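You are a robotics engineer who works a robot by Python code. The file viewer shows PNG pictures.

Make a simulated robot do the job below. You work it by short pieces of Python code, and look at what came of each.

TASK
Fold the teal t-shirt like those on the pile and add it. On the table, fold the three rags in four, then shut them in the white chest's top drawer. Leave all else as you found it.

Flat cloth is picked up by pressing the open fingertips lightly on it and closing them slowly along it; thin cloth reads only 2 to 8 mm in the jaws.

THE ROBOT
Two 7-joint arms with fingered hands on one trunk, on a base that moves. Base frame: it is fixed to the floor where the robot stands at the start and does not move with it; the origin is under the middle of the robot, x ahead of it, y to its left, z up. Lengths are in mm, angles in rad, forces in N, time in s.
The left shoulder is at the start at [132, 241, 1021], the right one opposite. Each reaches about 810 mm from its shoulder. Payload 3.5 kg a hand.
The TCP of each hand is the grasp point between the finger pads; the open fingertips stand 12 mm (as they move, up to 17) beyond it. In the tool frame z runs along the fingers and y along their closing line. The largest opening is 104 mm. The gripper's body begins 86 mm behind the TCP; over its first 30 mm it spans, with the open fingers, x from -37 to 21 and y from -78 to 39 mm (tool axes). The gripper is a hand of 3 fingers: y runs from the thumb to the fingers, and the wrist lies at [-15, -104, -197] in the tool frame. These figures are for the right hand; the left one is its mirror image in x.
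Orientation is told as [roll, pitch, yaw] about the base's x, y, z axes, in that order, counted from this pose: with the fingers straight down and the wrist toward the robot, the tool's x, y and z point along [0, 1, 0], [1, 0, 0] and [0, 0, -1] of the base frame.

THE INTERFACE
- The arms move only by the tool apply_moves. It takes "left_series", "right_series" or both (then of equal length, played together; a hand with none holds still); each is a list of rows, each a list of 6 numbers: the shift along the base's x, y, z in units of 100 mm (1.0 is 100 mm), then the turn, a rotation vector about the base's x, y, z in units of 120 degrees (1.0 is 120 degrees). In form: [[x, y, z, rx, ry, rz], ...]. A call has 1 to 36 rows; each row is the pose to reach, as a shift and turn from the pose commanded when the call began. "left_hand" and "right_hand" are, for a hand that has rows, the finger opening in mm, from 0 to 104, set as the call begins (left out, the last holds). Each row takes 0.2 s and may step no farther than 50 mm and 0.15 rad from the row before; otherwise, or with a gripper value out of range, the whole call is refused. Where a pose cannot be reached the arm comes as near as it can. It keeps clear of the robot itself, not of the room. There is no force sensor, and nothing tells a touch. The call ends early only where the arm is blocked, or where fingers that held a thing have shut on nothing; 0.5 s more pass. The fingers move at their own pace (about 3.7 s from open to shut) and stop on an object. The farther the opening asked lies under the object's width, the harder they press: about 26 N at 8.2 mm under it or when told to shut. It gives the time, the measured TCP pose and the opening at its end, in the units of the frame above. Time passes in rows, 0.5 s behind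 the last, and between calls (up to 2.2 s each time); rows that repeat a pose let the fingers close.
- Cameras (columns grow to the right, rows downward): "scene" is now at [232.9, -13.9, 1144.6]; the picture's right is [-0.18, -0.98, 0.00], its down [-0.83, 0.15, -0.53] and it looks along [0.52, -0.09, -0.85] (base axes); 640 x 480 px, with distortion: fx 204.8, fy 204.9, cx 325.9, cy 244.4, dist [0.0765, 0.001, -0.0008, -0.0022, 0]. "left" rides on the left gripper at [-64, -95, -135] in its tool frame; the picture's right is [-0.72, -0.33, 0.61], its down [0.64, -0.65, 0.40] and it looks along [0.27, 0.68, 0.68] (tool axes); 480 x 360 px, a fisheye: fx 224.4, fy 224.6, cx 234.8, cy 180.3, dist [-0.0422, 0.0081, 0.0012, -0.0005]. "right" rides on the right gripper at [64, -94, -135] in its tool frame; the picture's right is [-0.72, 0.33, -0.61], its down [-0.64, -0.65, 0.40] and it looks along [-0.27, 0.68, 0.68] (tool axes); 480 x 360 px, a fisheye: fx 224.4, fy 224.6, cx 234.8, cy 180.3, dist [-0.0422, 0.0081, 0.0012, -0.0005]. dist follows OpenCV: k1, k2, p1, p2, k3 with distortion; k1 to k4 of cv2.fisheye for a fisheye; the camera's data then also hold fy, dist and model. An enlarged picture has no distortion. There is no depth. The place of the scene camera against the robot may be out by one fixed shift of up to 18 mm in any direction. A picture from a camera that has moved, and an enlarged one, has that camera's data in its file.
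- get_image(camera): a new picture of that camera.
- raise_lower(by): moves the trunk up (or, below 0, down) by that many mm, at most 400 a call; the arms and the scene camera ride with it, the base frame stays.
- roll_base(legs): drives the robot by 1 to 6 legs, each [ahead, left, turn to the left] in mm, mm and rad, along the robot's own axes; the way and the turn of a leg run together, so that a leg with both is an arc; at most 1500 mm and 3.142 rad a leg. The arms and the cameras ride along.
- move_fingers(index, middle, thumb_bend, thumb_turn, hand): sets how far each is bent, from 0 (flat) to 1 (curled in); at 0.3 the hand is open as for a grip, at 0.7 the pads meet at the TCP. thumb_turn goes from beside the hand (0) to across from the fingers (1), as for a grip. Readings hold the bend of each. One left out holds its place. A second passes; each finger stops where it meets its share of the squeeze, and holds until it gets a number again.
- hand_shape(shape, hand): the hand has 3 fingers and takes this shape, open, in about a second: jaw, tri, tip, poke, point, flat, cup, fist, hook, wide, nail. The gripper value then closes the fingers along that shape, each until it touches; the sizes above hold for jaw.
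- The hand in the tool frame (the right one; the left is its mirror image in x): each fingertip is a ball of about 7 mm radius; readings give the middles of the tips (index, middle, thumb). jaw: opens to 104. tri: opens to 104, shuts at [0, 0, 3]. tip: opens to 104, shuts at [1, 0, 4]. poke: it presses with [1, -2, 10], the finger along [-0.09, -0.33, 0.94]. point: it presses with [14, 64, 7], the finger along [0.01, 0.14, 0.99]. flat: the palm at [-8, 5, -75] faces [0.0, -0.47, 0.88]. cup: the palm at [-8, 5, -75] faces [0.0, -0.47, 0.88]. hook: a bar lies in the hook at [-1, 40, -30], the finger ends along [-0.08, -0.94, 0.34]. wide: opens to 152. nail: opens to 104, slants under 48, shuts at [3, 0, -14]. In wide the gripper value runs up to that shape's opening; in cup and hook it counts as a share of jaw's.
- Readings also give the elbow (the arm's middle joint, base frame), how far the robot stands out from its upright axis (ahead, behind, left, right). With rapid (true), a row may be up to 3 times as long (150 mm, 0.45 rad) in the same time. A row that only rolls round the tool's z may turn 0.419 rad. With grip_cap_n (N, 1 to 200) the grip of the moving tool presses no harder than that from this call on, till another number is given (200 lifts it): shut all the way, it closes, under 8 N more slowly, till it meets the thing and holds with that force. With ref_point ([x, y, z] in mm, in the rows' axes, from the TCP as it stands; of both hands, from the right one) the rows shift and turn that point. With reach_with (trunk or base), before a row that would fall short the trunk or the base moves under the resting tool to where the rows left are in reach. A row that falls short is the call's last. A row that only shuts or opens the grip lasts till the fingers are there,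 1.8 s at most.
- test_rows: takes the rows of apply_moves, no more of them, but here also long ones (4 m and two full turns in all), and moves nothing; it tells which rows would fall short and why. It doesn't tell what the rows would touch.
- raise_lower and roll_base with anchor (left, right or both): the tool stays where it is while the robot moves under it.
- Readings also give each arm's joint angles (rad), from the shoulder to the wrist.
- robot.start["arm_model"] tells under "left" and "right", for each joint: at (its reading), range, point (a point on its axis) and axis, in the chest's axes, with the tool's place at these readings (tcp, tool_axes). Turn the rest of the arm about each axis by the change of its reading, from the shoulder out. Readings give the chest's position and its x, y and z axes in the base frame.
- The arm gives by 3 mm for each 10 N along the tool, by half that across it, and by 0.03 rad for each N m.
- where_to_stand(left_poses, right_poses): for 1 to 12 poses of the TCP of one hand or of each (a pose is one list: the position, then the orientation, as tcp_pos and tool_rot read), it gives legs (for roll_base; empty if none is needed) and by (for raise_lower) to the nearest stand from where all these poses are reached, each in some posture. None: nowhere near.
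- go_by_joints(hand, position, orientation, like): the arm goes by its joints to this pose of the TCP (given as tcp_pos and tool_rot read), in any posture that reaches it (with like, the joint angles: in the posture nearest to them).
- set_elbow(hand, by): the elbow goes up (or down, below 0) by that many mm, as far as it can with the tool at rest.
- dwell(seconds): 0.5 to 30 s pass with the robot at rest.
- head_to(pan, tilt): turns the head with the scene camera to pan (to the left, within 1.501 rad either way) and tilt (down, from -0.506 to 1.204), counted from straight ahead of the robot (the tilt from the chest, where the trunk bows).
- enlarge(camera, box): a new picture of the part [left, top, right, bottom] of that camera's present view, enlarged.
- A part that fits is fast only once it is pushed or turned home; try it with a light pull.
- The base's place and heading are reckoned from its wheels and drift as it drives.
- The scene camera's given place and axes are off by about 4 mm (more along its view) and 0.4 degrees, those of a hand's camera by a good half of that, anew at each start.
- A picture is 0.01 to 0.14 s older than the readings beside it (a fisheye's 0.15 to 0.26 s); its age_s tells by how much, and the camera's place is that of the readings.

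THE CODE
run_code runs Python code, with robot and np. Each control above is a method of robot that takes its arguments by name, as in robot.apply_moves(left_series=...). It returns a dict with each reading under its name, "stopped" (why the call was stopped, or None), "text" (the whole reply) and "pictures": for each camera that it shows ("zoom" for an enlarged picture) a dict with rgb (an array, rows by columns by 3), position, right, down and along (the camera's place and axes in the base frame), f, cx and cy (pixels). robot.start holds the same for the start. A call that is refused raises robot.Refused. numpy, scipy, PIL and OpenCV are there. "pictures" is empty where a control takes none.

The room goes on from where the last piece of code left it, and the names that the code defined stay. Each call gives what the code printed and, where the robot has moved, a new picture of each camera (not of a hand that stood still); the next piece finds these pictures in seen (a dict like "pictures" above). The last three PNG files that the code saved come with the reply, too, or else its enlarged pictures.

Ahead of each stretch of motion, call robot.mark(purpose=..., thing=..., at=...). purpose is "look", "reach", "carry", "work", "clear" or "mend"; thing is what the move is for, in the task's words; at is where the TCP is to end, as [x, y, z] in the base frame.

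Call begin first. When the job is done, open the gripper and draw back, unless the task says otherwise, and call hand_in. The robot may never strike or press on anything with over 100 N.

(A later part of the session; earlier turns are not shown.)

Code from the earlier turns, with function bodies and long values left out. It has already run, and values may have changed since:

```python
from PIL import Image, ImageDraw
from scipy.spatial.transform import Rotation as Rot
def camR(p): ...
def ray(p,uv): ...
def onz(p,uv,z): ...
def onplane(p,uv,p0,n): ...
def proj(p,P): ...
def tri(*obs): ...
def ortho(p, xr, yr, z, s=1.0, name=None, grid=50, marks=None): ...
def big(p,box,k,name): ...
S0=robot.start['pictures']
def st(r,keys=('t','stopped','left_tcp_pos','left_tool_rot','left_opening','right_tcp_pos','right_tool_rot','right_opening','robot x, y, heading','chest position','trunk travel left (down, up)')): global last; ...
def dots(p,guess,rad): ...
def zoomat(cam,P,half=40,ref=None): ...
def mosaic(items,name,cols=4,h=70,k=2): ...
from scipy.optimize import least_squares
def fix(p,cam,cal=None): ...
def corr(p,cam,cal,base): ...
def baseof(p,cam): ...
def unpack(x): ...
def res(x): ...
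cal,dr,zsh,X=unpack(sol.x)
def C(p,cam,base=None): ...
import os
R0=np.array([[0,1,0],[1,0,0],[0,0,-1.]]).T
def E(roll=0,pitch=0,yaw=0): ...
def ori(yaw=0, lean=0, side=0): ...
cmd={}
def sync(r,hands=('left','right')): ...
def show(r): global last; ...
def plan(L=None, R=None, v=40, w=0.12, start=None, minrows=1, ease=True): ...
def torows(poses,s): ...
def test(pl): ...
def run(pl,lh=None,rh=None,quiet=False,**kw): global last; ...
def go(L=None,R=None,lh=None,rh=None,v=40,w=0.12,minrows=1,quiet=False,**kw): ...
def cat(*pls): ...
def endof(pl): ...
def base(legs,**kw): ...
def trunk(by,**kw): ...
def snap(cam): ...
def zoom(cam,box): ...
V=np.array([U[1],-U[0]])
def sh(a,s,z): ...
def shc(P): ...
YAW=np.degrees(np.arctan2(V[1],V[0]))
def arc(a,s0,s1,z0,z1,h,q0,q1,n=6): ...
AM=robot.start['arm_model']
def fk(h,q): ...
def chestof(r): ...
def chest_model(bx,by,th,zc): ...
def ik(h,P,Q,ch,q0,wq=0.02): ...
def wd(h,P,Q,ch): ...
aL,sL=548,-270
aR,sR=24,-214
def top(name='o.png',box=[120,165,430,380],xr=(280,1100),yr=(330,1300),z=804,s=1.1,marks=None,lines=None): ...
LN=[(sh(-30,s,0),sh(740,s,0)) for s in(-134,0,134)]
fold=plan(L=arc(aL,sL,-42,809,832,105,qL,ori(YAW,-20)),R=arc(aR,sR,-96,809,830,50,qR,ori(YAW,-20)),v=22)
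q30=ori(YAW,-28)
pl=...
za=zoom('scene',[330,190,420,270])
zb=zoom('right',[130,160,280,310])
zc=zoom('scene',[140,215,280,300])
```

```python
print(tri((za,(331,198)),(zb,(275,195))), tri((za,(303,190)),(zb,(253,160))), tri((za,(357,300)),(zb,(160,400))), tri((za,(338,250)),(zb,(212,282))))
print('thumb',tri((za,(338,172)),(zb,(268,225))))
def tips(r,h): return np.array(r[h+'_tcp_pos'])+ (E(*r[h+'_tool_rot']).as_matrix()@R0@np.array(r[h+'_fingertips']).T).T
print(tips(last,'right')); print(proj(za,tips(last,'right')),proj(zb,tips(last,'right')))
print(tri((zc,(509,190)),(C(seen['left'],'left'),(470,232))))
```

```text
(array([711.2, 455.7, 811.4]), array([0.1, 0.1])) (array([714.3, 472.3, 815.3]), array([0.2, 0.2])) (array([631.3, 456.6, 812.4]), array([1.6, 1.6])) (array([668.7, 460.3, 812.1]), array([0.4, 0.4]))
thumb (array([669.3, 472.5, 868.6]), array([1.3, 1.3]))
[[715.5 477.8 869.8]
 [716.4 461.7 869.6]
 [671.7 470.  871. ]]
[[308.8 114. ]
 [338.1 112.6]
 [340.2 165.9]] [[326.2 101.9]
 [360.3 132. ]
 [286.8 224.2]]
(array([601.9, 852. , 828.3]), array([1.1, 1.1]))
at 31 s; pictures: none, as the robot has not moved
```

```python
sc=C(snap('scene'),'scene'); print(sc['position'],last['robot x, y, heading'])
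for z in (200,400,600,800,1000): print(z,onz(sc,(330,462),z),onz(sc,(330,413),z),onz(sc,(330,479),z))
s0c=C(S0['scene'],'scene')
print('start view')
for z in (200,400,600,800,900,1000,1050): print(z,onz(s0c,(330,437),z),onz(s0c,(400,433),z),onz(s0c,(588,404),z),onz(s0c,(335,378),z))
big(S0['scene'],(180,350,640,480),2,'b.png')
```

```text
[ 194.2  648.8 1296.9] [17.4, 652.1, -0.037]
200 [128.7 637.5 200. ] [253.1 631.3 200. ] [ 92.7 639.3 200. ]
400 [140.6 639.6 400. ] [242.3 634.5 400. ] [111.2 641.  400. ]
600 [152.6 641.6 600. ] [231.6 637.7 600. ] [129.7 642.8 600. ]
800 [164.5 643.7 800. ] [220.9 640.9 800. ] [148.2 644.5 800. ]
1000 [ 176.5  645.8 1000. ] [ 210.2  644.1 1000. ] [ 166.7  646.3 1000. ]
start view
200 [ 79.1   4.8 200. ] [  50.2 -224.   200. ] [  40.9 -861.8  200. ] [225.7 -42.2 200. ]
400 [112.7   1.5 400. ] [  89.9 -178.5  400. ] [  82.6 -680.1  400. ] [228.  -35.5 400. ]
600 [146.2  -1.8 600. ] [ 129.7 -132.9  600. ] [ 124.3 -498.4  600. ] [230.3 -28.7 600. ]
800 [179.8  -5.  800. ] [169.4 -87.3 800. ] [ 166.1 -316.6  800. ] [232.5 -21.9 800. ]
900 [196.6  -6.6 900. ] [189.3 -64.5 900. ] [ 186.9 -225.8  900. ] [233.7 -18.5 900. ]
1000 [ 213.4   -8.3 1000. ] [ 209.2  -41.7 1000. ] [ 207.8 -134.9 1000. ] [ 234.8  -15.1 1000. ]
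1050 [ 221.8   -9.1 1050. ] [ 219.1  -30.3 1050. ] [ 218.2  -89.4 1050. ] [ 235.4  -13.5 1050. ]
at 31 s; pictures: b.png
```

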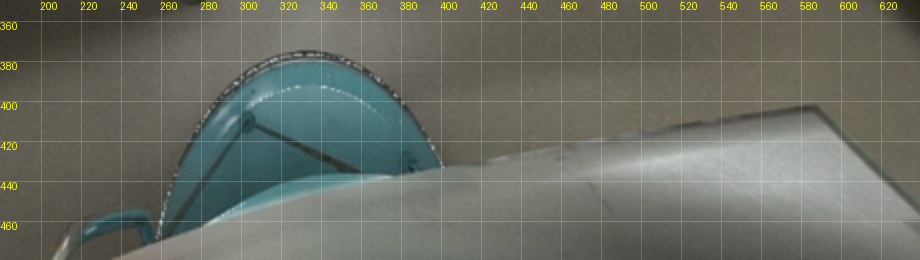

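```python
robot.mark(purpose="reach", thing="teal t-shirt, far sleeve and hem corner", at=[946,1011,830])
trunk(-125,anchor='both')
base([[120,40,-0.025]])
```

```text
t 33.5 stopped None base [17.4, 652.1, -0.037] chest [120.7, 648.0, 1044.2] out [740.0, 240.0, 500.0, 440.0]
  left: [707.6, 997.8, 874.5] rot [0.3 0.2 3.4] open 29.4 err [0. 0. 0.] elbow [370.0, 1063.0, 929.0] q [1.28, 0.7, -0.43, 1.46, 0.7, -1.57, 0.32]
  right: [693.2, 470.9, 873.6] rot [-0.1  0.4  3.5] open 31.4 err [0. 0. 0.] elbow [396.0, 274.0, 976.0] q [1.59, 0.5, -1.02, 1.5, -2.3, 1.48, -2.43]
t 35.0 stopped None base [134.0, 687.6, -0.062] chest [241.0, 680.2, 1044.1] out [740.0, 240.0, 500.0, 440.0]
  left: [837.1, 1014.0, 873.4] rot [0.2 0.3 1.9] open 29.4 err [0. 0. 0.] elbow [501.0, 1089.0, 928.0] q [1.28, 0.7, -0.43, 1.46, 0.7, -1.57, 0.32]
  right: [808.6, 488.1, 872.6] rot [-0.1  0.5  2. ] open 31.4 err [0. 0. 0.] elbow [506.0, 299.0, 976.0] q [1.58, 0.5, -1.02, 1.5, -2.3, 1.47, -2.43]
at 35 s; pictures: scene, right, left
```

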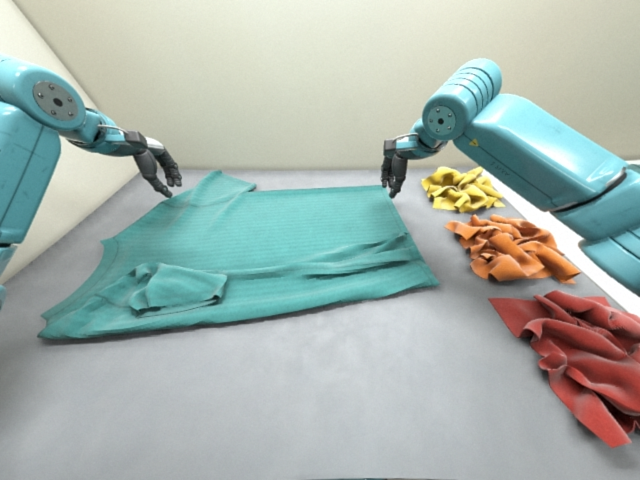

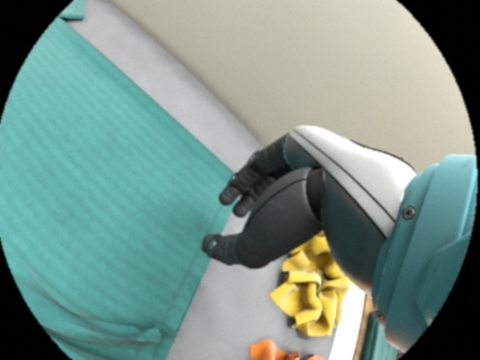

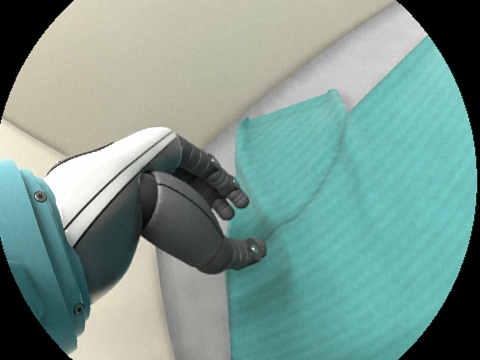

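```python
top(box=[20,150,460,400],lines=LN,marks=[X[n] for n in('hemfar','hemnear','pitnear','colnear','colfar','slvfar')]);
Lc=C(snap('left'),'left');Rc=C(snap('right'),'right');Sc=C(snap('scene'),'scene')
print('sleeve low',tri((Lc,(335,91)),(Sc,(255,184))),'tip',tri((Lc,(247,118)),(Sc,(219,170))),'pit',tri((Lc,(349,112)),(Sc,(245,191)),(Rc,(62,20))))
ortho(Lc,(780,1080),(800,1150),806,2,'a.png');ortho(Rc,(780,1080),(380,730),806,2,'b.png')
def side(names,out):
    I=[Image.open(n).convert('RGB') for n in names];M=Image.new('RGB',(sum(i.width for i in I),max(i.height for i in I)));x=0
    for i in I: M.paste(i,(x,0));x+=i.width
    for n in names: os.remove(n)
    M.save(out)
side(['a.png','b.png'],'ab.png')
```

```text
sleeve low (array([949.1, 857.8, 809.1]), array([1.5, 1.5])) tip (array([1007.6,  971.5,  823.6]), array([1.4, 1.4])) pit (array([912. , 872.9, 806.6]), array([4.1, 8.4, 5.8]))
at 35 s; pictures: o.png, ab.png
```

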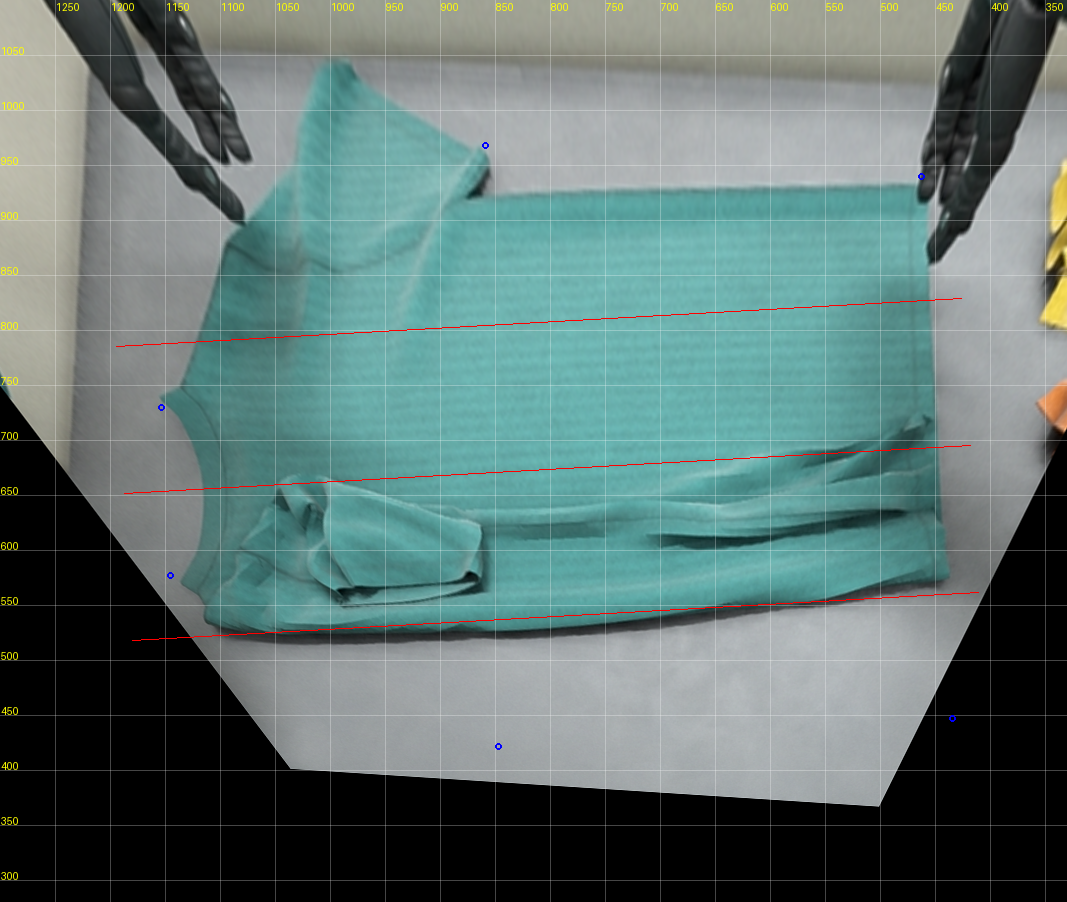

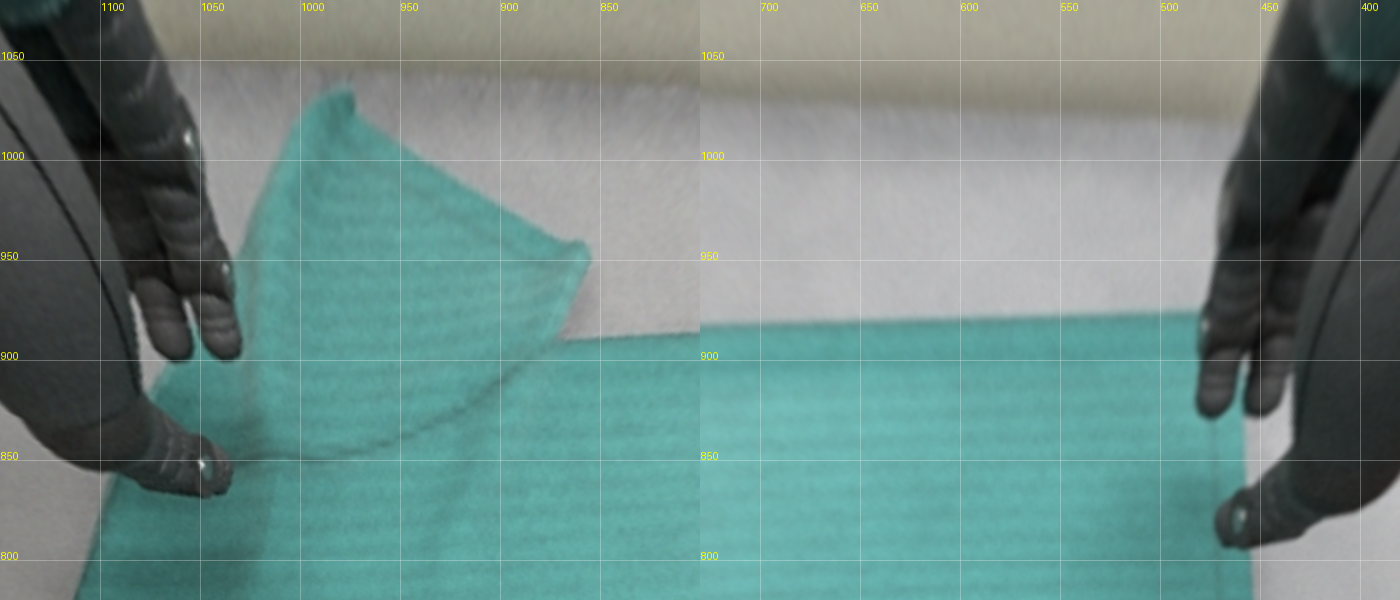

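```python
PL=np.array([946,998,810.5]); PR=np.array([902,484,810.5]); q0=ori(YAW)
up=np.array([0,0,1.])
appr=plan(L=[(PL+[-8,0,28],q0),(PL,q0)],R=[(PR+[-8,0,28],q0),(PR,q0)],v=[30,10])
ch=chestof(last); print([round(wd('left',p,q,ch)) for p,q in appr['left']],[round(wd('right',p,q,ch)) for p,q in appr['right']])
test(appr)
```

```text
[505, 535, 556, 565, 569, 572, 573] [495, 521, 539, 548, 552, 554, 556]
7 rows: every row is in reach
left fingertips at the last pose, as now bent (base frame): [[968.0, 993.0, 807.0], [967.0, 1010.0, 807.0], [923.0, 997.0, 808.0]]
right fingertips at the last pose, as now bent (base frame): [[923.0, 491.0, 807.0], [924.0, 474.0, 807.0], [879.0, 483.0, 808.0]]
at 35 s; pictures: scene
```

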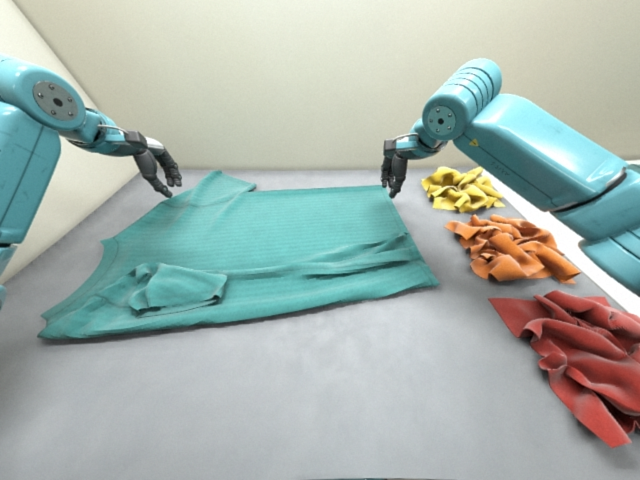

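```python
robot.mark(purpose="reach", thing="teal t-shirt, far sleeve and hem corner", at=list(PL))
r=run(appr,lh=46,rh=44)
V3=np.r_[V,0]
r=go(L=[(PL-22*V3+[0,0,-1],q0)],R=[(PR-21*V3+[0,0,-1],q0)],lh=0,rh=0,minrows=9)
print(r['left_fingertips'],r['right_fingertips'])
```

```text
t 37.0 stopped None base [134.5, 687.8, -0.062] chest [240.3, 680.2, 1044.4] out [850.0, 240.0, 420.0, 360.0]
  left: [946.4, 997.6, 813.7] rot [-0.2 -0.5  3.2] open 45.4 err [ 0.4 -0.4  3.2] elbow [563.0, 996.0, 978.0] q [1.57, 0.37, -0.53, 0.58, 0.58, -1.12, 0.08]
  right: [901.8, 484.5, 813.7] rot [0.1 0.1 3.4] open 43.5 err [-0.2  0.5  3.2] elbow [535.0, 375.0, 983.0] q [1.63, 0.23, -1.07, 0.81, -2.28, 1.12, -2.75]
t 39.3 stopped None base [134.5, 687.8, -0.062] chest [240.5, 680.2, 1044.3] out [810.0, 240.0, 430.0, 390.0]
  left: [925.9, 996.0, 814.4] rot [-0.1 -0.5  3.1] open 0.0 err [ 1.9 -0.7  4.9] elbow [547.0, 1020.0, 948.0] q [1.45, 0.45, -0.51, 0.86, 0.57, -1.23, 0.18]
  right: [882.0, 483.3, 813.7] rot [ 0.1 -0.2  3.3] open 0.0 err [1.  0.5 4.2] elbow [526.0, 348.0, 971.0] q [1.59, 0.33, -1.08, 1.01, -2.3, 1.17, -2.65]
[[-7.6, 4.5, 4.8], [11.4, 2.9, 5.2], [0.0, -9.6, 3.9]] [[7.3, 5.0, 4.6], [-13.1, 3.6, 3.2], [0.2, -9.8, 3.4]]
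at 39 s; pictures: scene, right, left
```

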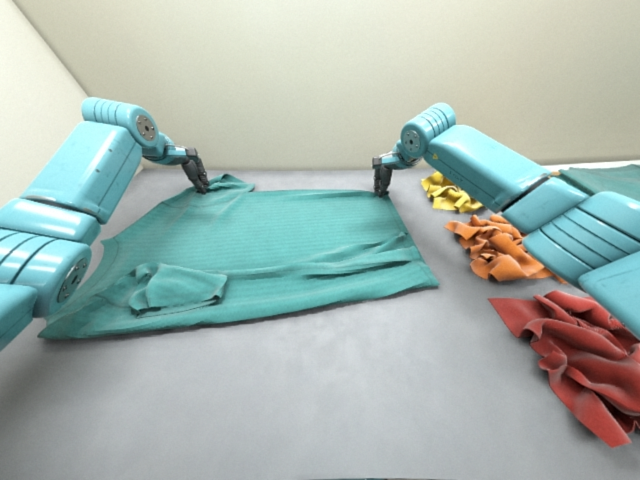

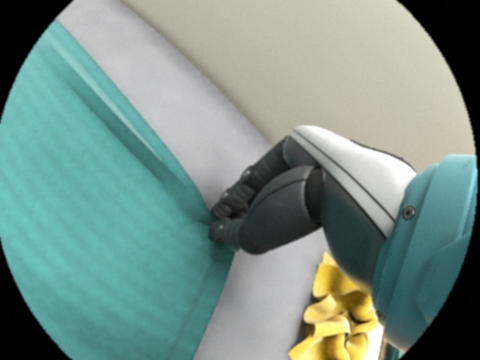

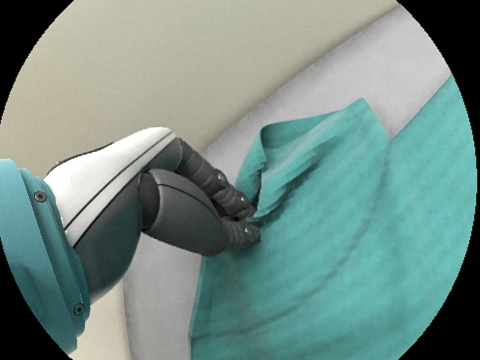

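```python
aL,sL=shc(cmd['left'][0]); aR,sR=shc(cmd['right'][0]); print(aL,sL,aR,sR)
fold=plan(L=arc(aL,sL,8,810,840,105,q0,ori(YAW,10)),R=arc(aR,sR,76,810,828,48,q0,ori(YAW,20)),v=22)
ch=chestof(last); print([round(wd('left',p,q,ch)) for p,q in fold['left']])
test(fold)
robot.mark(purpose="work", thing="teal t-shirt, fold the far side in", at=list(sh(aL,8,840)))
r=run(fold)
top(box=[20,150,460,400],lines=LN);
```

```text
534.7221920414537 261.4227008169647 24.06356680445437 189.21226118532564
[545, 536, 526, 511, 494, 475, 456, 434, 413, 389, 366, 344, 321, 299, 285, 274, 269]
17 rows: every row is in reach
left fingertips at the last pose, as now bent (base frame): [[676.0, 976.0, 836.0], [672.0, 991.0, 837.0], [663.0, 981.0, 835.0]]
right fingertips at the last pose, as now bent (base frame): [[774.0, 483.0, 825.0], [772.0, 467.0, 826.0], [759.0, 476.0, 822.0]]
t 43.7 stopped None base [134.5, 687.8, -0.062] chest [240.9, 680.3, 1044.3] out [680.0, 240.0, 560.0, 500.0]
  left: [670.6, 982.5, 840.4] rot [  0.1 -10.1   3.3] open 0.0 err [-0.4  0.2  0.4] elbow [361.0, 1156.0, 870.0] q [0.53, 0.94, -0.06, 2.39, 0.62, -1.59, 0.74]
  right: [768.2, 476.5, 828.3] rot [  0.  -19.9   3.1] open 0.0 err [0.2 0.1 0.3] elbow [437.0, 235.0, 922.0] q [1.29, 0.77, -1.06, 1.99, -2.73, 1.22, -2.13]
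at 44 s; pictures: scene, right, left, o.png
```

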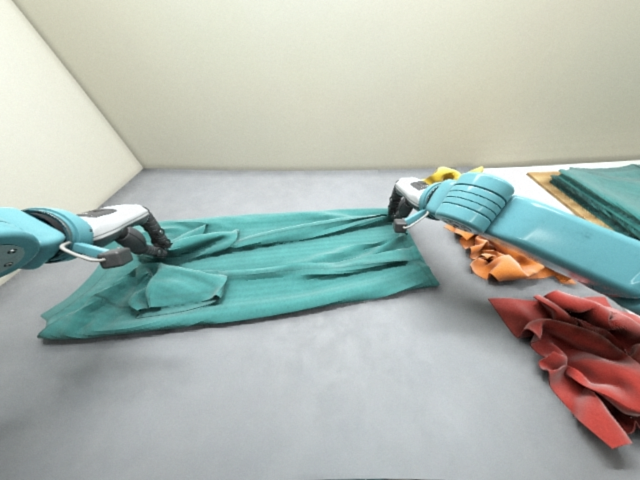

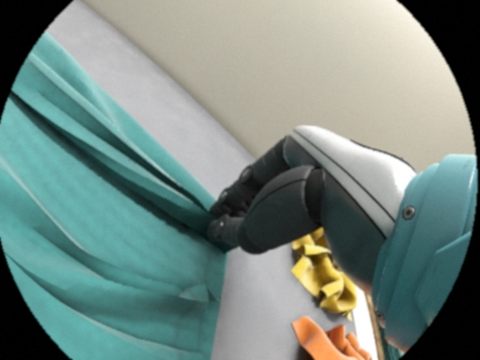

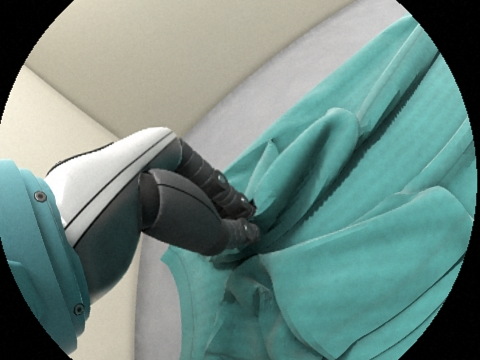

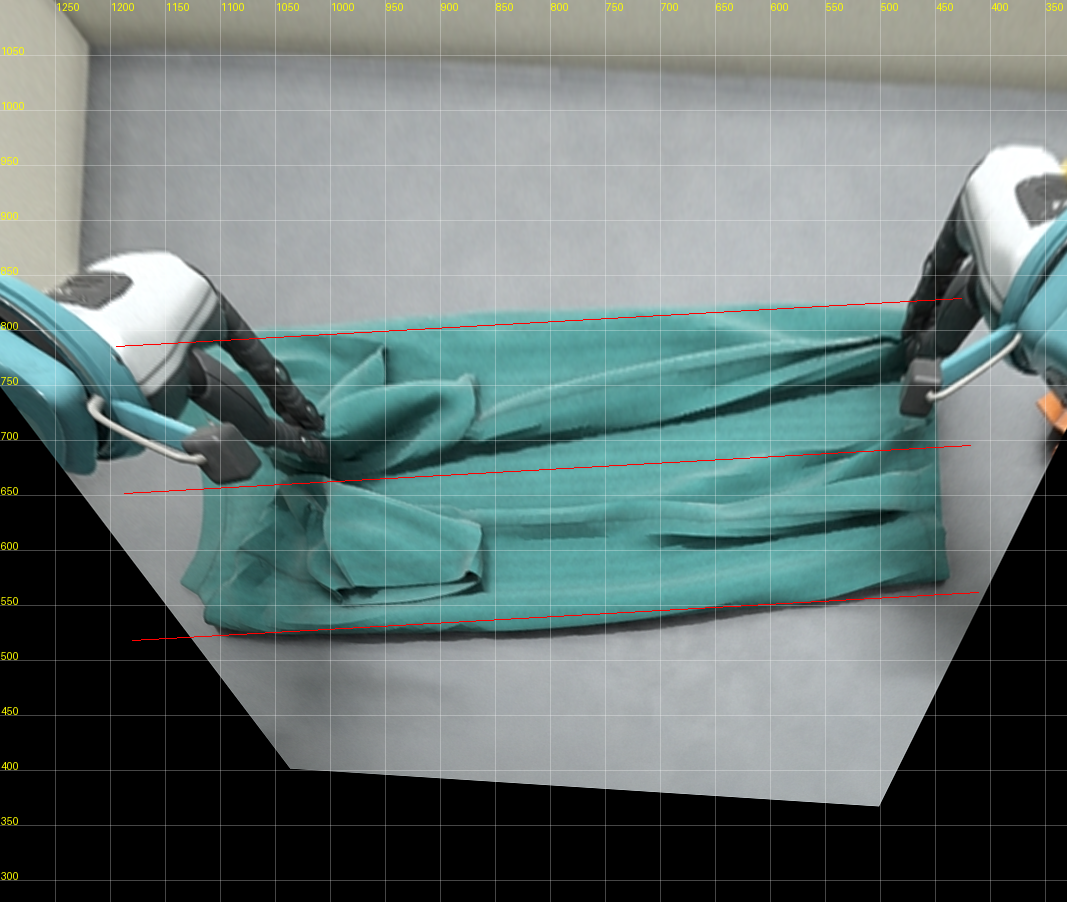

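```python
robot.mark(purpose="clear", thing="teal t-shirt", at=list(sh(aL,10,900)))
go(L=[(sh(aL,6,838),None)],R=[(sh(aR,76,828),None)],lh=34,rh=34,minrows=5)
go(L=[(sh(aL,10,895),ori(YAW,0))],R=[(sh(aR,62,890),ori(YAW,0))],v=20)
robot.mark(purpose="reach", thing="teal t-shirt, hem", at=[800,480,880])
trunk(110)
```

```text
t 46.0 stopped None base [134.5, 687.8, -0.062] chest [241.1, 680.3, 1044.3] out [690.0, 240.0, 560.0, 500.0]
  left: [669.8, 982.5, 838.5] rot [  0.1 -10.1   3.3] open 33.0 err [0.8 0.3 0.5] elbow [360.0, 1156.0, 869.0] q [0.52, 0.94, -0.05, 2.39, 0.62, -1.58, 0.74]
  right: [768.2, 476.5, 828.3] rot [  0.  -19.8   3.1] open 33.6 err [0.2 0.1 0.3] elbow [437.0, 235.0, 923.0] q [1.29, 0.76, -1.06, 1.99, -2.73, 1.23, -2.13]
t 47.4 stopped None base [134.5, 687.8, -0.062] chest [241.2, 680.3, 1043.9] out [690.0, 240.0, 570.0, 480.0]
  left: [672.8, 982.2, 895.5] rot [-0.1  0.1  3.2] open 33.0 err [-0.2 -0.2  0.5] elbow [421.0, 1158.0, 922.0] q [0.98, 0.99, -0.25, 2.24, 0.94, -1.83, 0.77]
  right: [753.9, 476.1, 890.7] rot [0.1 0.  3.1] open 33.6 err [-0.1  0.5  0.7] elbow [482.0, 260.0, 978.0] q [1.57, 0.65, -1.0, 1.78, -2.23, 1.56, -2.33]
t 49.3 stopped None base [137.6, 686.3, -0.068] chest [199.0, 683.1, 1153.7] out [690.0, 240.0, 550.0, 470.0]
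  left: [673.9, 982.3, 1003.9] rot [0.  0.2 3.2] open 33.0 err [0. 0. 0.] elbow [405.0, 1141.0, 1031.0] q [0.96, 0.9, -0.34, 2.07, 0.85, -1.8, 0.69]
  right: [755.1, 475.6, 998.3] rot [0.  0.1 3.3] open 33.6 err [0. 0. 0.] elbow [452.0, 271.0, 1128.0] q [1.62, 0.63, -1.24, 1.57, -2.12, 1.36, -2.36]
at 49 s; pictures: scene, right, left
```

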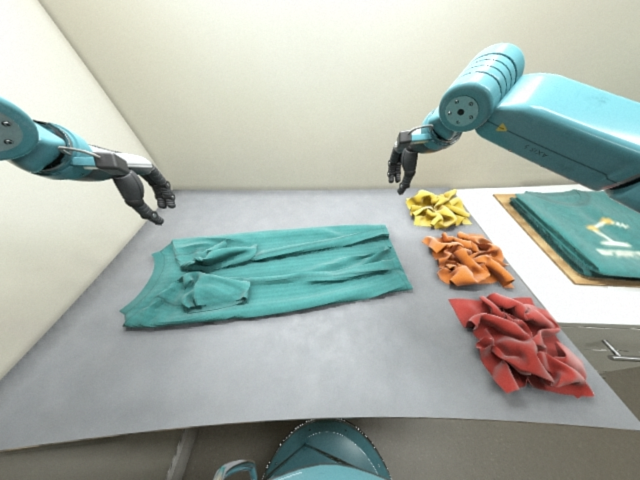

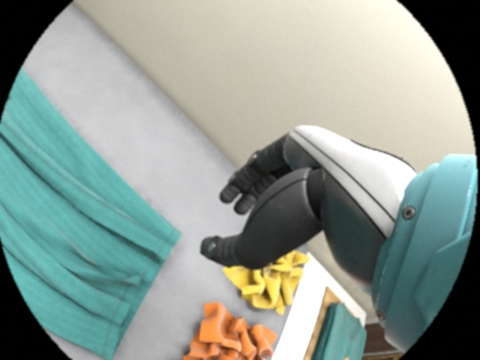

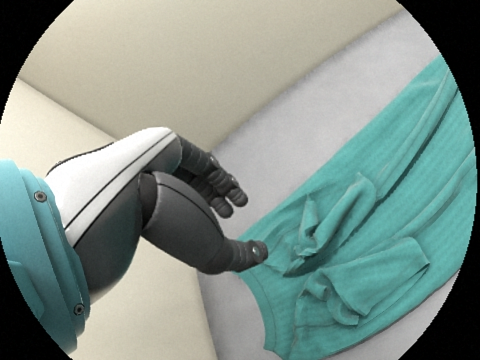

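```python
zt=top(box=[100,170,440,380],xr=(450,900),yr=(380,1220),z=808,s=1.5,lines=LN);
za=zoom('left',[220,150,440,360]); zb=zoom('right',[40,200,220,360])
Image.fromarray(za['rgb']).save('a.png');Image.fromarray(zb['rgb']).save('b.png');side(['a.png','b.png'],'ab.png')
```

```text
at 49 s; pictures: o.png, ab.png
```

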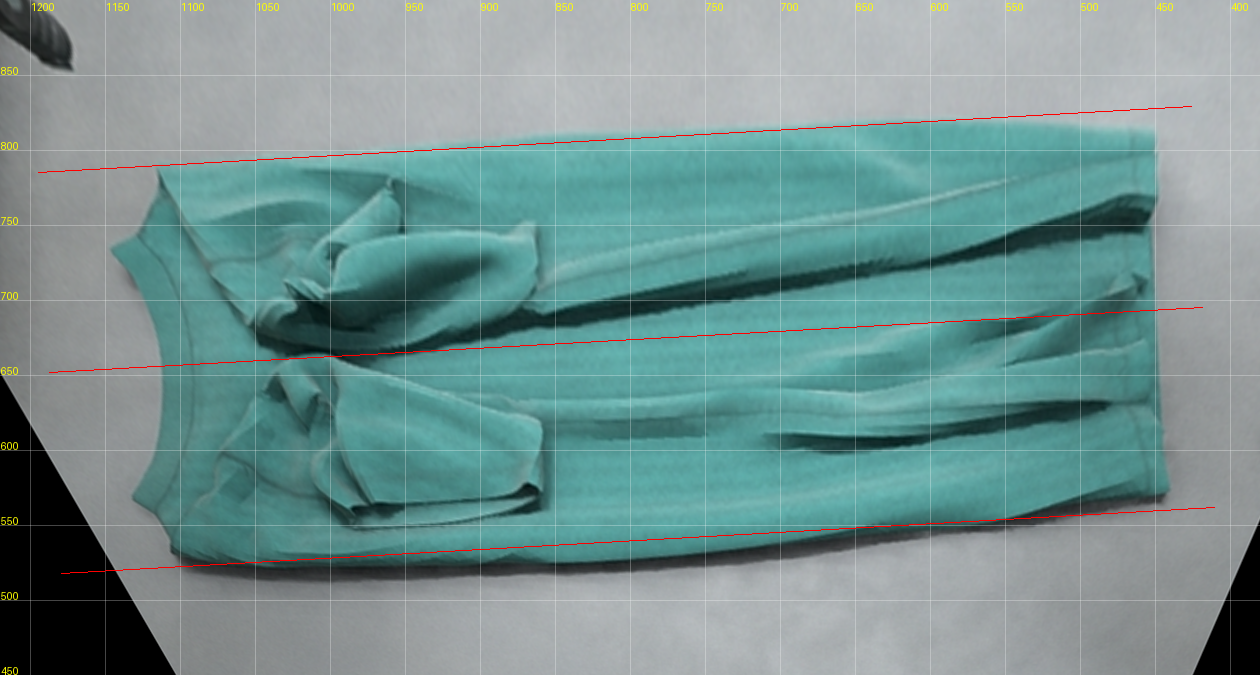

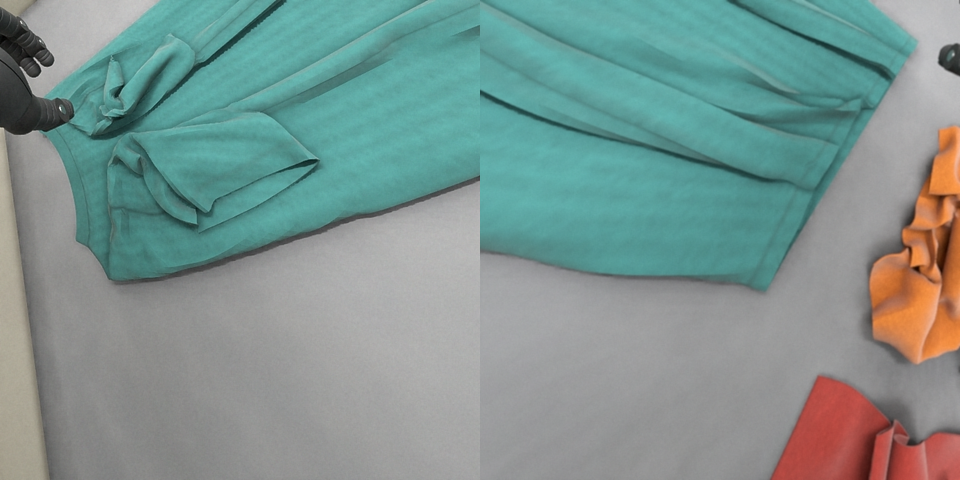

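```python
def segd(a,b,c,d):
    t=np.linspace(0,1,12)[:,None]; A=a+(b-a)*t; B=c+(d-c)*t
    return np.linalg.norm(A[:,None]-B[None],axis=2).min()
def evalpose(ch,PL,QL,PR,QR,qs=None):
    out={}; qs=qs or {h:np.array(last[h+'_joint angles']) for h in('left','right')}; seg={}
    for h,P,Q in(('left',PL,QL),('right',PR,QR)):
        q,e,er,el=ik(h,P,Q,ch,qs[h]); pts_=ch[0]+fk(h,q)[2]@ch[1].T
        seg[h]=[pts_[1],pts_[3],pts_[5],np.array(P)]; out[h]=q
        print(f"   {h} wd {wd(h,P,Q,ch):.0f} err {e:.1f} {er:.2f} q {np.round(q,2).tolist()} elbow {el}")
    print('   arms apart',round(min(segd(seg['left'][i],seg['left'][i+1],seg['right'][j],seg['right'][j+1]) for i in range(3) for j in range(3))))
    return out
chA=chest_model(100,620,-0.44,1154); chB=chest_model(100,800,-0.44,1154)
print('hem'); qs=evalpose(chA,[790,468,812],ori(-80),[598,462,812],ori(-65))
print('drag'); qs=evalpose(chA,[800,290,1030],ori(-80,35),[608,284,1030],ori(-65,30),qs)
print('lay'); qs=evalpose(chB,[775,720,840],ori(-80,15),[583,714,840],ori(-65,10),qs)
print('regrip'); qs=evalpose(chB,[783,740,815],ori(-105),[570,730,815],ori(-58),qs)
```

```text
hem
   left wd 578 err 0.0 0.00 q [1.3, 0.11, -0.45, 0.45, 0.99, -1.14, -1.0] elbow [ 540.8  702.4 1045.2]
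   right wd 523 err 0.0 0.00 q [1.31, -0.24, -1.51, 1.11, -2.6, 1.81, -1.16] elbow [ 348.9  347.4 1032.8]
   arms apart 138
drag
   left wd 596 err 6.9 0.03 q [1.62, -0.08, -0.48, 0.2, 1.56, -0.83, -1.21] elbow [ 531.3  641.6 1139.9]
   right wd 452 err 0.0 0.00 q [1.87, 0.12, -1.74, 1.57, -2.48, 2.01, -1.19] elbow [ 339.7  233.6 1185.9]
   arms apart 173
lay
   left wd 522 err 27.5 0.15 q [1.45, 0.23, -0.52, 0.03, 1.53, -1.25, -1.51] elbow [ 562.4  909.  1088.5]
   right wd 541 err 10.6 0.06 q [1.3, -0.4, -1.57, 1.14, -2.71, 1.97, -1.06] elbow [ 349.4  576.4 1035.7]
   arms apart 133
regrip
   left wd 585 err 1.0 0.01 q [1.42, 0.23, -0.64, 0.2, 1.34, -1.4, -1.62] elbow [ 559.7  907.5 1078.9]
   right wd 524 err 0.2 0.00 q [1.28, -0.4, -1.57, 1.11, -2.61, 1.85, -1.13] elbow [ 347.8  577.1 1032. ]
   arms apart 131
at 49 s; pictures: none, as the robot has not moved
```

```python
def margin(h,q):
    lo,hi=np.array(AM[h]['range']).T; return np.minimum(q-lo,hi-q).min()
def ikm(h,P,Q,ch,q0):
    c,A=ch; lo,hi=np.array(AM[h]['range']).T; Rt=A.T@Q.as_matrix()@R0; pt=A.T@(np.array(P)-c)
    def f(q):
        p,Rm,_=fk(h,q); m=np.minimum(q-lo,hi-q)
        return np.r_[(p-pt),Rot.from_matrix(Rm@Rt.T).as_rotvec()*200,0.05*(q-q0),3*np.clip(0.5-m,0,None)]
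    s=least_squares(f,np.clip(q0,lo+1e-3,hi-1e-3),bounds=(lo,hi),max_nfev=40)
    p,Rm,pts_=fk(h,s.x); e=np.linalg.norm(s.fun[:6])
    return s.x,(margin(h,s.x) if e<1.5 else -e/100),c+pts_@A.T
qL0=np.array([1.2,0.5,-0.5,1.3,0.8,-1.4,-0.3]); qR0=np.array([1.3,0.2,-1.2,1.4,-2.3,1.5,-1.8])
def score(ch,PL,QL,PR,QR):
    a=ikm('left',PL,QL,ch,qL0); b=ikm('right',PR,QR,ch,qR0)
    sa=[a[2][1],a[2][3],a[2][5],np.array(PL)]; sb=[b[2][1],b[2][3],b[2][5],np.array(PR)]
    d=min(segd(sa[i],sa[i+1],sb[j],sb[j+1]) for i in range(3) for j in range(3))
    return round(a[1],2),round(b[1],2),round(d)
for zc in (1154,1080):
  for th in (-0.45,-0.7,-0.95):
    for y in (760,840,920):
        ch=chest_model(120,y,th,zc)
        print(zc,th,y,'regrip',score(ch,[783,740,815],ori(-95),[565,730,815],ori(-45)),'hem',score(chest_model(120,y-230,th,zc),[790,468,812],ori(-70),[598,462,812],ori(-50)))
```

```text
1154 -0.45 760 regrip (np.float64(0.58), np.float64(-0.02), 171) hem (np.float64(0.79), np.float64(0.0), 178)
1154 -0.45 840 regrip (np.float64(0.67), np.float64(0.19), 202) hem (np.float64(0.72), np.float64(0.24), 192)
1154 -0.45 920 regrip (np.float64(-0.04), np.float64(0.38), 202) hem (np.float64(0.46), np.float64(0.46), 192)
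1154 -0.7 760 regrip (np.float64(0.75), np.float64(-0.51), 218) hem (np.float64(0.99), np.float64(-0.5), 192)
1154 -0.7 840 regrip (np.float64(0.71), np.float64(-0.08), 218) hem (np.float64(0.9), np.float64(-0.11), 192)
1154 -0.7 920 regrip (np.float64(0.72), np.float64(0.15), 218) hem (np.float64(0.83), np.float64(0.12), 192)
1154 -0.95 760 regrip (np.float64(0.44), np.float64(-0.96), 218) hem (np.float64(0.84), np.float64(-0.99), 192)
1154 -0.95 840 regrip (np.float64(0.98), np.float64(-0.58), 218) hem (np.float64(0.91), np.float64(-0.65), 192)
1154 -0.95 920 regrip (np.float64(0.8), np.float64(-0.24), 218) hem (np.float64(0.99), np.float64(-0.36), 192)
1080 -0.45 760 regrip (np.float64(0.5), np.float64(-0.06), 178) hem (np.float64(0.57), np.float64(0.0), 192)
1080 -0.45 840 regrip (np.float64(0.5), np.float64(0.16), 215) hem (np.float64(0.67), np.float64(0.22), 192)
1080 -0.45 920 regrip (np.float64(0.65), np.float64(0.4), 218) hem (np.float64(0.66), np.float64(0.45), 192)
1080 -0.7 760 regrip (np.float64(0.58), np.float64(-0.6), 194) hem (np.float64(0.6), np.float64(-0.54), 192)
1080 -0.7 840 regrip (np.float64(0.57), np.float64(-0.13), 203) hem (np.float64(0.64), np.float64(-0.1), 192)
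1080 -0.7 920 regrip (np.float64(0.52), np.float64(0.14), 218) hem (np.float64(0.63), np.float64(0.15), 192)
1080 -0.95 760 regrip (np.float64(0.5), np.float64(-1.09), 177) hem (np.float64(0.5), np.float64(-1.08), 192)
1080 -0.95 840 regrip (np.float64(0.5), np.float64(-0.67), 195) hem (np.float64(0.5), np.float64(-0.68), 192)
1080 -0.95 920 regrip (np.float64(0.5), np.float64(-0.27), 218) hem (np.float64(0.57), np.float64(-0.33), 192)
at 49 s; pictures: none, as the robot has not moved
```

```python
def goto(x,y,th,**kw):
    bx,by,bt=last['robot x, y, heading']
    # one leg: the way and the turn run together, so solve the arc's body-frame way
    d=np.array([x-bx,y-by]); dt=th-bt; c,s=np.cos(bt),np.sin(bt); loc=np.array([c*d[0]+s*d[1],-s*d[0]+c*d[1]])
    if abs(dt)>1e-3:
        M=np.array([[np.sin(dt),-(1-np.cos(dt))],[1-np.cos(dt),np.sin(dt)]])/dt; loc=np.linalg.solve(M,loc)
    return base([[float(loc[0]),float(loc[1]),float(dt)]],**kw)
for y in (640,680):
    ch=chest_model(120,y,-0.38,1100)
    print(y,score(ch,[790,468,812],ori(-75),[598,462,812],ori(-55)),score(ch,[800,300,1030],ori(-75,35),[608,294,1030],ori(-55,25)))
for y in (860,900):
    ch=chest_model(120,y,-0.38,1100)
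    print(y,score(ch,[775,720,840],ori(-75,15),[583,714,840],ori(-55,10)),score(ch,[783,740,815],ori(-95),[565,730,815],ori(-50)))
robot.mark(purpose="reach", thing="teal t-shirt, hem corners", at=[790,468,812])
goto(120,650,-0.38)
trunk(-54)
```

```text
640 (np.float64(0.64), np.float64(0.35), 192) (np.float64(0.46), np.float64(0.4), 190)
680 (np.float64(0.52), np.float64(0.42), 192) (np.float64(-0.06), np.float64(0.35), 190)
860 (np.float64(0.79), np.float64(0.16), 191) (np.float64(0.6), np.float64(0.26), 214)
900 (np.float64(0.73), np.float64(0.28), 191) (np.float64(0.59), np.float64(0.38), 218)
t 51.0 stopped None base [120.9, 651.8, -0.37] chest [176.5, 627.6, 1153.8] out [690.0, 240.0, 550.0, 470.0]
  left: [719.5, 770.4, 1005.5] rot [  0.    0.1 -14.3] open 33.0 err [0. 0. 0.] elbow [512.0, 1003.0, 1031.0] q [0.96, 0.9, -0.34, 2.07, 0.85, -1.8, 0.69]
  right: [644.4, 262.6, 1000.0] rot [  0.   -0.1 -14.3] open 33.6 err [0. 0. 0.] elbow [294.0, 158.0, 1129.0] q [1.63, 0.63, -1.24, 1.57, -2.13, 1.36, -2.36]
t 52.2 stopped None base [120.8, 651.7, -0.37] chest [194.4, 620.9, 1099.9] out [690.0, 240.0, 550.0, 480.0]
  left: [718.8, 770.9, 952.9] rot [ -0.1  -0.1 -14.3] open 33.0 err [0. 0. 0.] elbow [522.0, 1002.0, 971.0] q [0.96, 0.91, -0.27, 2.15, 0.87, -1.84, 0.7]
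  right: [643.6, 262.5, 947.4] rot [  0.   -0.3 -14.3] open 33.6 err [0. 0. 0.] elbow [300.0, 142.0, 1080.0] q [1.7, 0.68, -1.28, 1.68, -2.11, 1.37, -2.29]
at 52 s; pictures: scene, right, left
```

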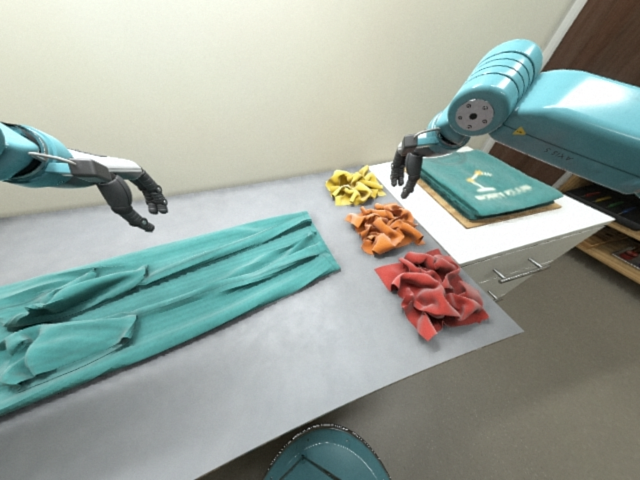

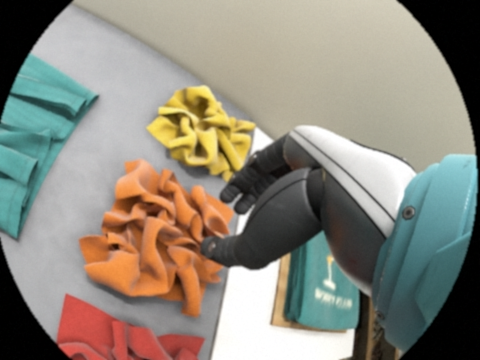

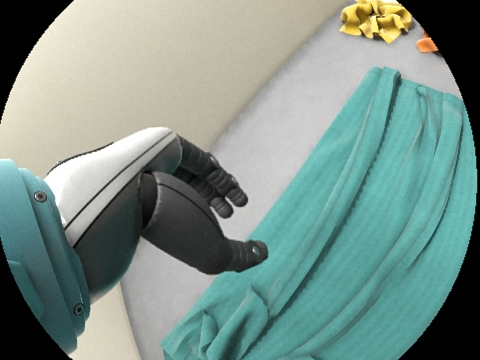

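```python
zt=top(box=[230,180,400,310],xr=(500,880),yr=(330,660),z=806,s=2.2,lines=LN,name='a.png');
zb=zoom('right',[0,40,160,250]); ortho(zb,(500,880),(330,660),806,2.2,'b.png'); side(['a.png','b.png'],'ab.png')
Image.fromarray(zb['rgb']).save('zb.png')
```

```text
at 52 s; pictures: ab.png, zb.png
```

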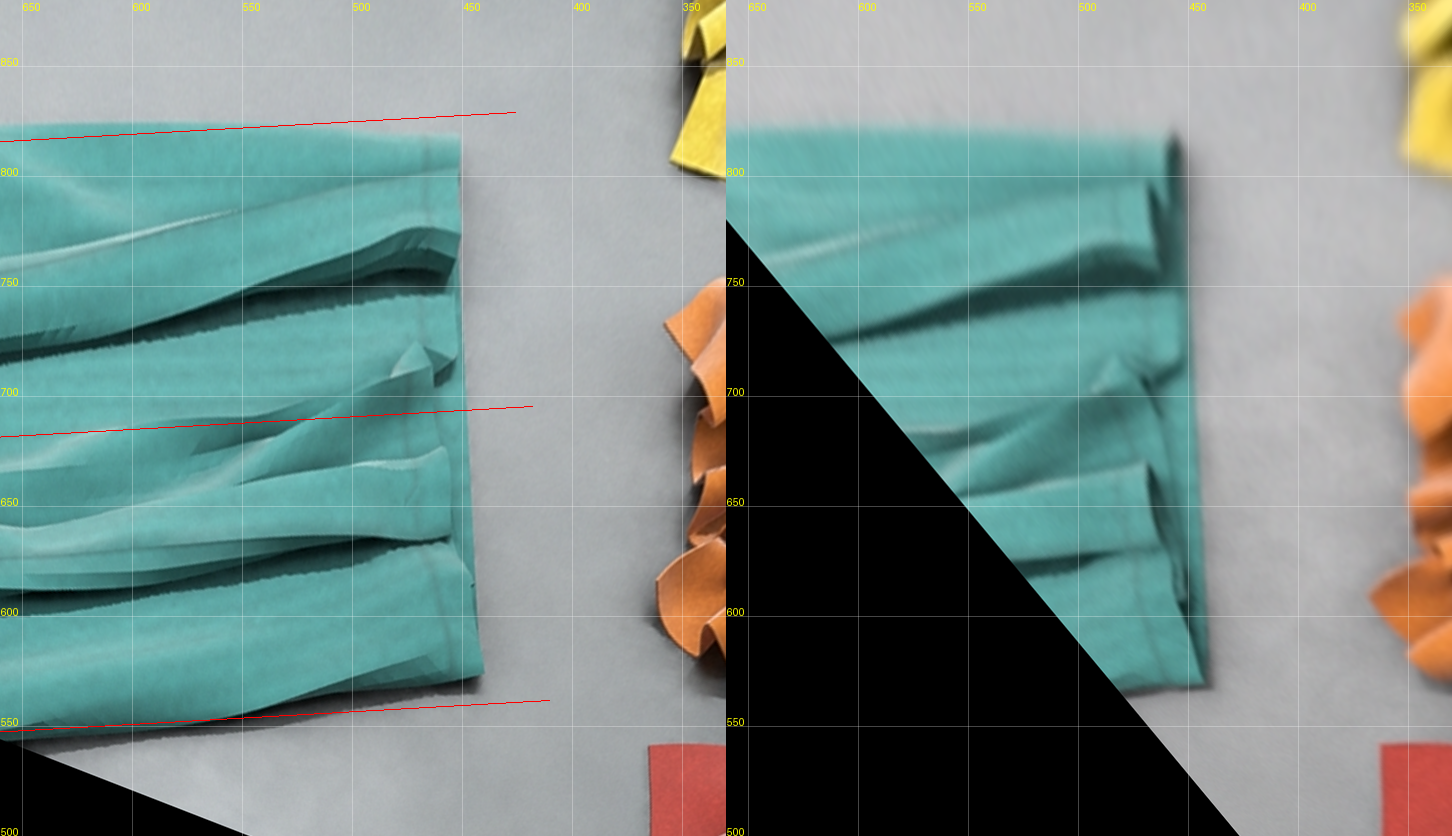

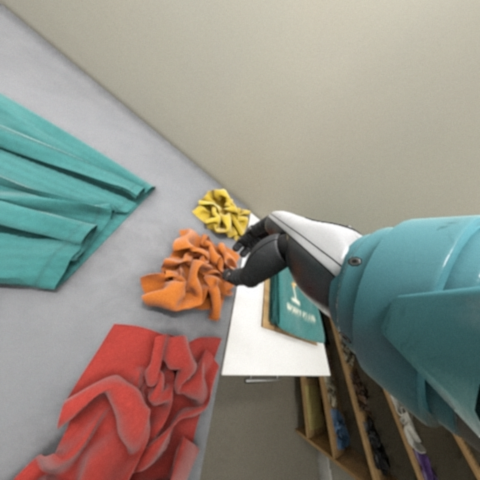

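```python
def ydir(q): return q.apply([1,0,0])
def flat(v): v=np.array([v[0],v[1],0.]); return v/np.linalg.norm(v)
qL=ori(-78,-2); qR=ori(-60,-2)
PL=np.array([796,471,810.]); PR=np.array([597,462,810.])
appr=plan(L=[(PL+[0,10,45],qL),(PL,qL)],R=[(PR+[0,-6,50],qR),(PR,qR)],v=[40,12])
test(appr)
robot.mark(purpose="reach", thing="teal t-shirt, hem corners", at=list(PL))
r=run(appr,lh=46,rh=46)
```

```text
15 rows: every row is in reach
left fingertips at the last pose, as now bent (base frame): [[796.0, 446.0, 804.0], [813.0, 449.0, 804.0], [792.0, 495.0, 806.0]]
right fingertips at the last pose, as now bent (base frame): [[615.0, 445.0, 804.0], [600.0, 436.0, 804.0], [585.0, 484.0, 807.0]]
t 55.7 stopped None base [120.9, 651.7, -0.37] chest [194.1, 621.1, 1099.8] out [750.0, 240.0, 320.0, 300.0]
  left: [796.5, 470.0, 813.5] rot [  0.3   2.1 -77.9] open 44.2 err [ 0.5 -1.   3.5] elbow [571.0, 741.0, 1001.0] q [1.41, 0.09, -0.74, 0.68, 1.08, -1.2, -0.67]
  right: [598.0, 461.7, 812.9] rot [  0.2   1.4 -60.1] open 45.8 err [ 1.  -0.3  2.9] elbow [414.0, 296.0, 1079.0] q [1.77, 0.04, -1.81, 1.61, -2.09, 1.74, -0.86]
at 56 s; pictures: scene, right, left
```

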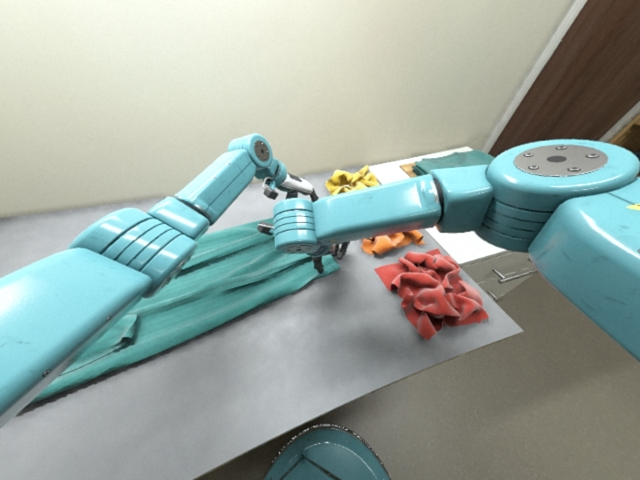

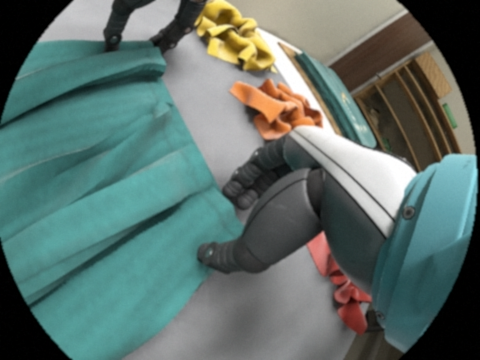

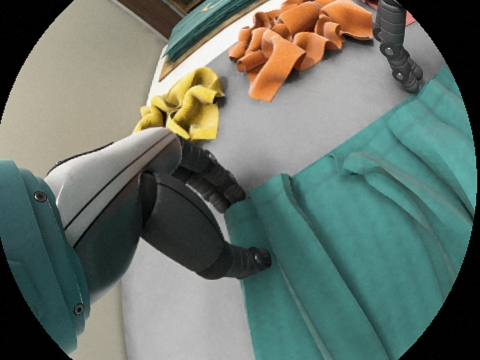

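```python
def pinch(hands,shift,dz=-0.5,rows=9):
    k={}
    for h in hands:
        p,q=cmd[h]; s=shift[h] if isinstance(shift,dict) else shift
        k['L' if h=='left' else 'R']=[(p+s*flat(ydir(q))+[0,0,dz],q)]; k['lh' if h=='left' else 'rh']=0
    r=go(minrows=rows,**k)
    for h in hands: print(h,r[h+'_fingertips'])
    return r
pinch(['left','right'],-20)
robot.mark(purpose="work", thing="teal t-shirt, fold in half", at=list(cmd['left'][0]+[0,-20,70]))
go(L=[(cmd['left'][0]+[0,-15,65],ori(-78,10))],R=[(cmd['right'][0]+[0,-15,65],ori(-60,8))],v=20);
```

```text
t 58.1 stopped None base [120.9, 651.8, -0.37] chest [194.2, 621.1, 1099.5] out [730.0, 240.0, 350.0, 300.0]
  left: [792.2, 490.0, 812.4] rot [  0.2   2.2 -77.8] open 6.1 err [ 0.4 -0.6  2.9] elbow [573.0, 766.0, 984.0] q [1.36, 0.17, -0.73, 0.84, 1.07, -1.24, -0.62]
  right: [589.3, 478.5, 813.2] rot [  0.2   1.6 -60.1] open 15.4 err [ 2.3 -0.8  3.7] elbow [417.0, 307.0, 1077.0] q [1.76, 0.0, -1.8, 1.62, -2.08, 1.77, -0.82]
left [[-4.7, -3.6, 2.5], [9.5, -1.9, 2.5], [0.2, -19.2, 2.3]]
right [[6.2, 35.4, 3.5], [-12.3, 4.0, 5.4], [-0.4, -11.1, 2.4]]
t 59.6 stopped None base [120.8, 651.7, -0.37] chest [195.2, 620.7, 1099.7] out [730.0, 240.0, 370.0, 300.0]
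  left: [793.1, 475.7, 873.5] rot [  0.1  -9.8 -77.8] open 0.0 err [ 1.3  0.1 -1. ] elbow [575.0, 790.0, 977.0] q [1.32, 0.24, -0.63, 1.05, 1.14, -1.22, -0.57]
  right: [587.8, 464.7, 873.5] rot [  0.3  -7.8 -59.9] open 5.1 err [ 0.8  0.4 -1. ] elbow [418.0, 315.0, 1128.0] q [1.94, -0.03, -1.83, 1.71, -2.01, 1.87, -0.77]
at 60 s; pictures: scene, right, left
```

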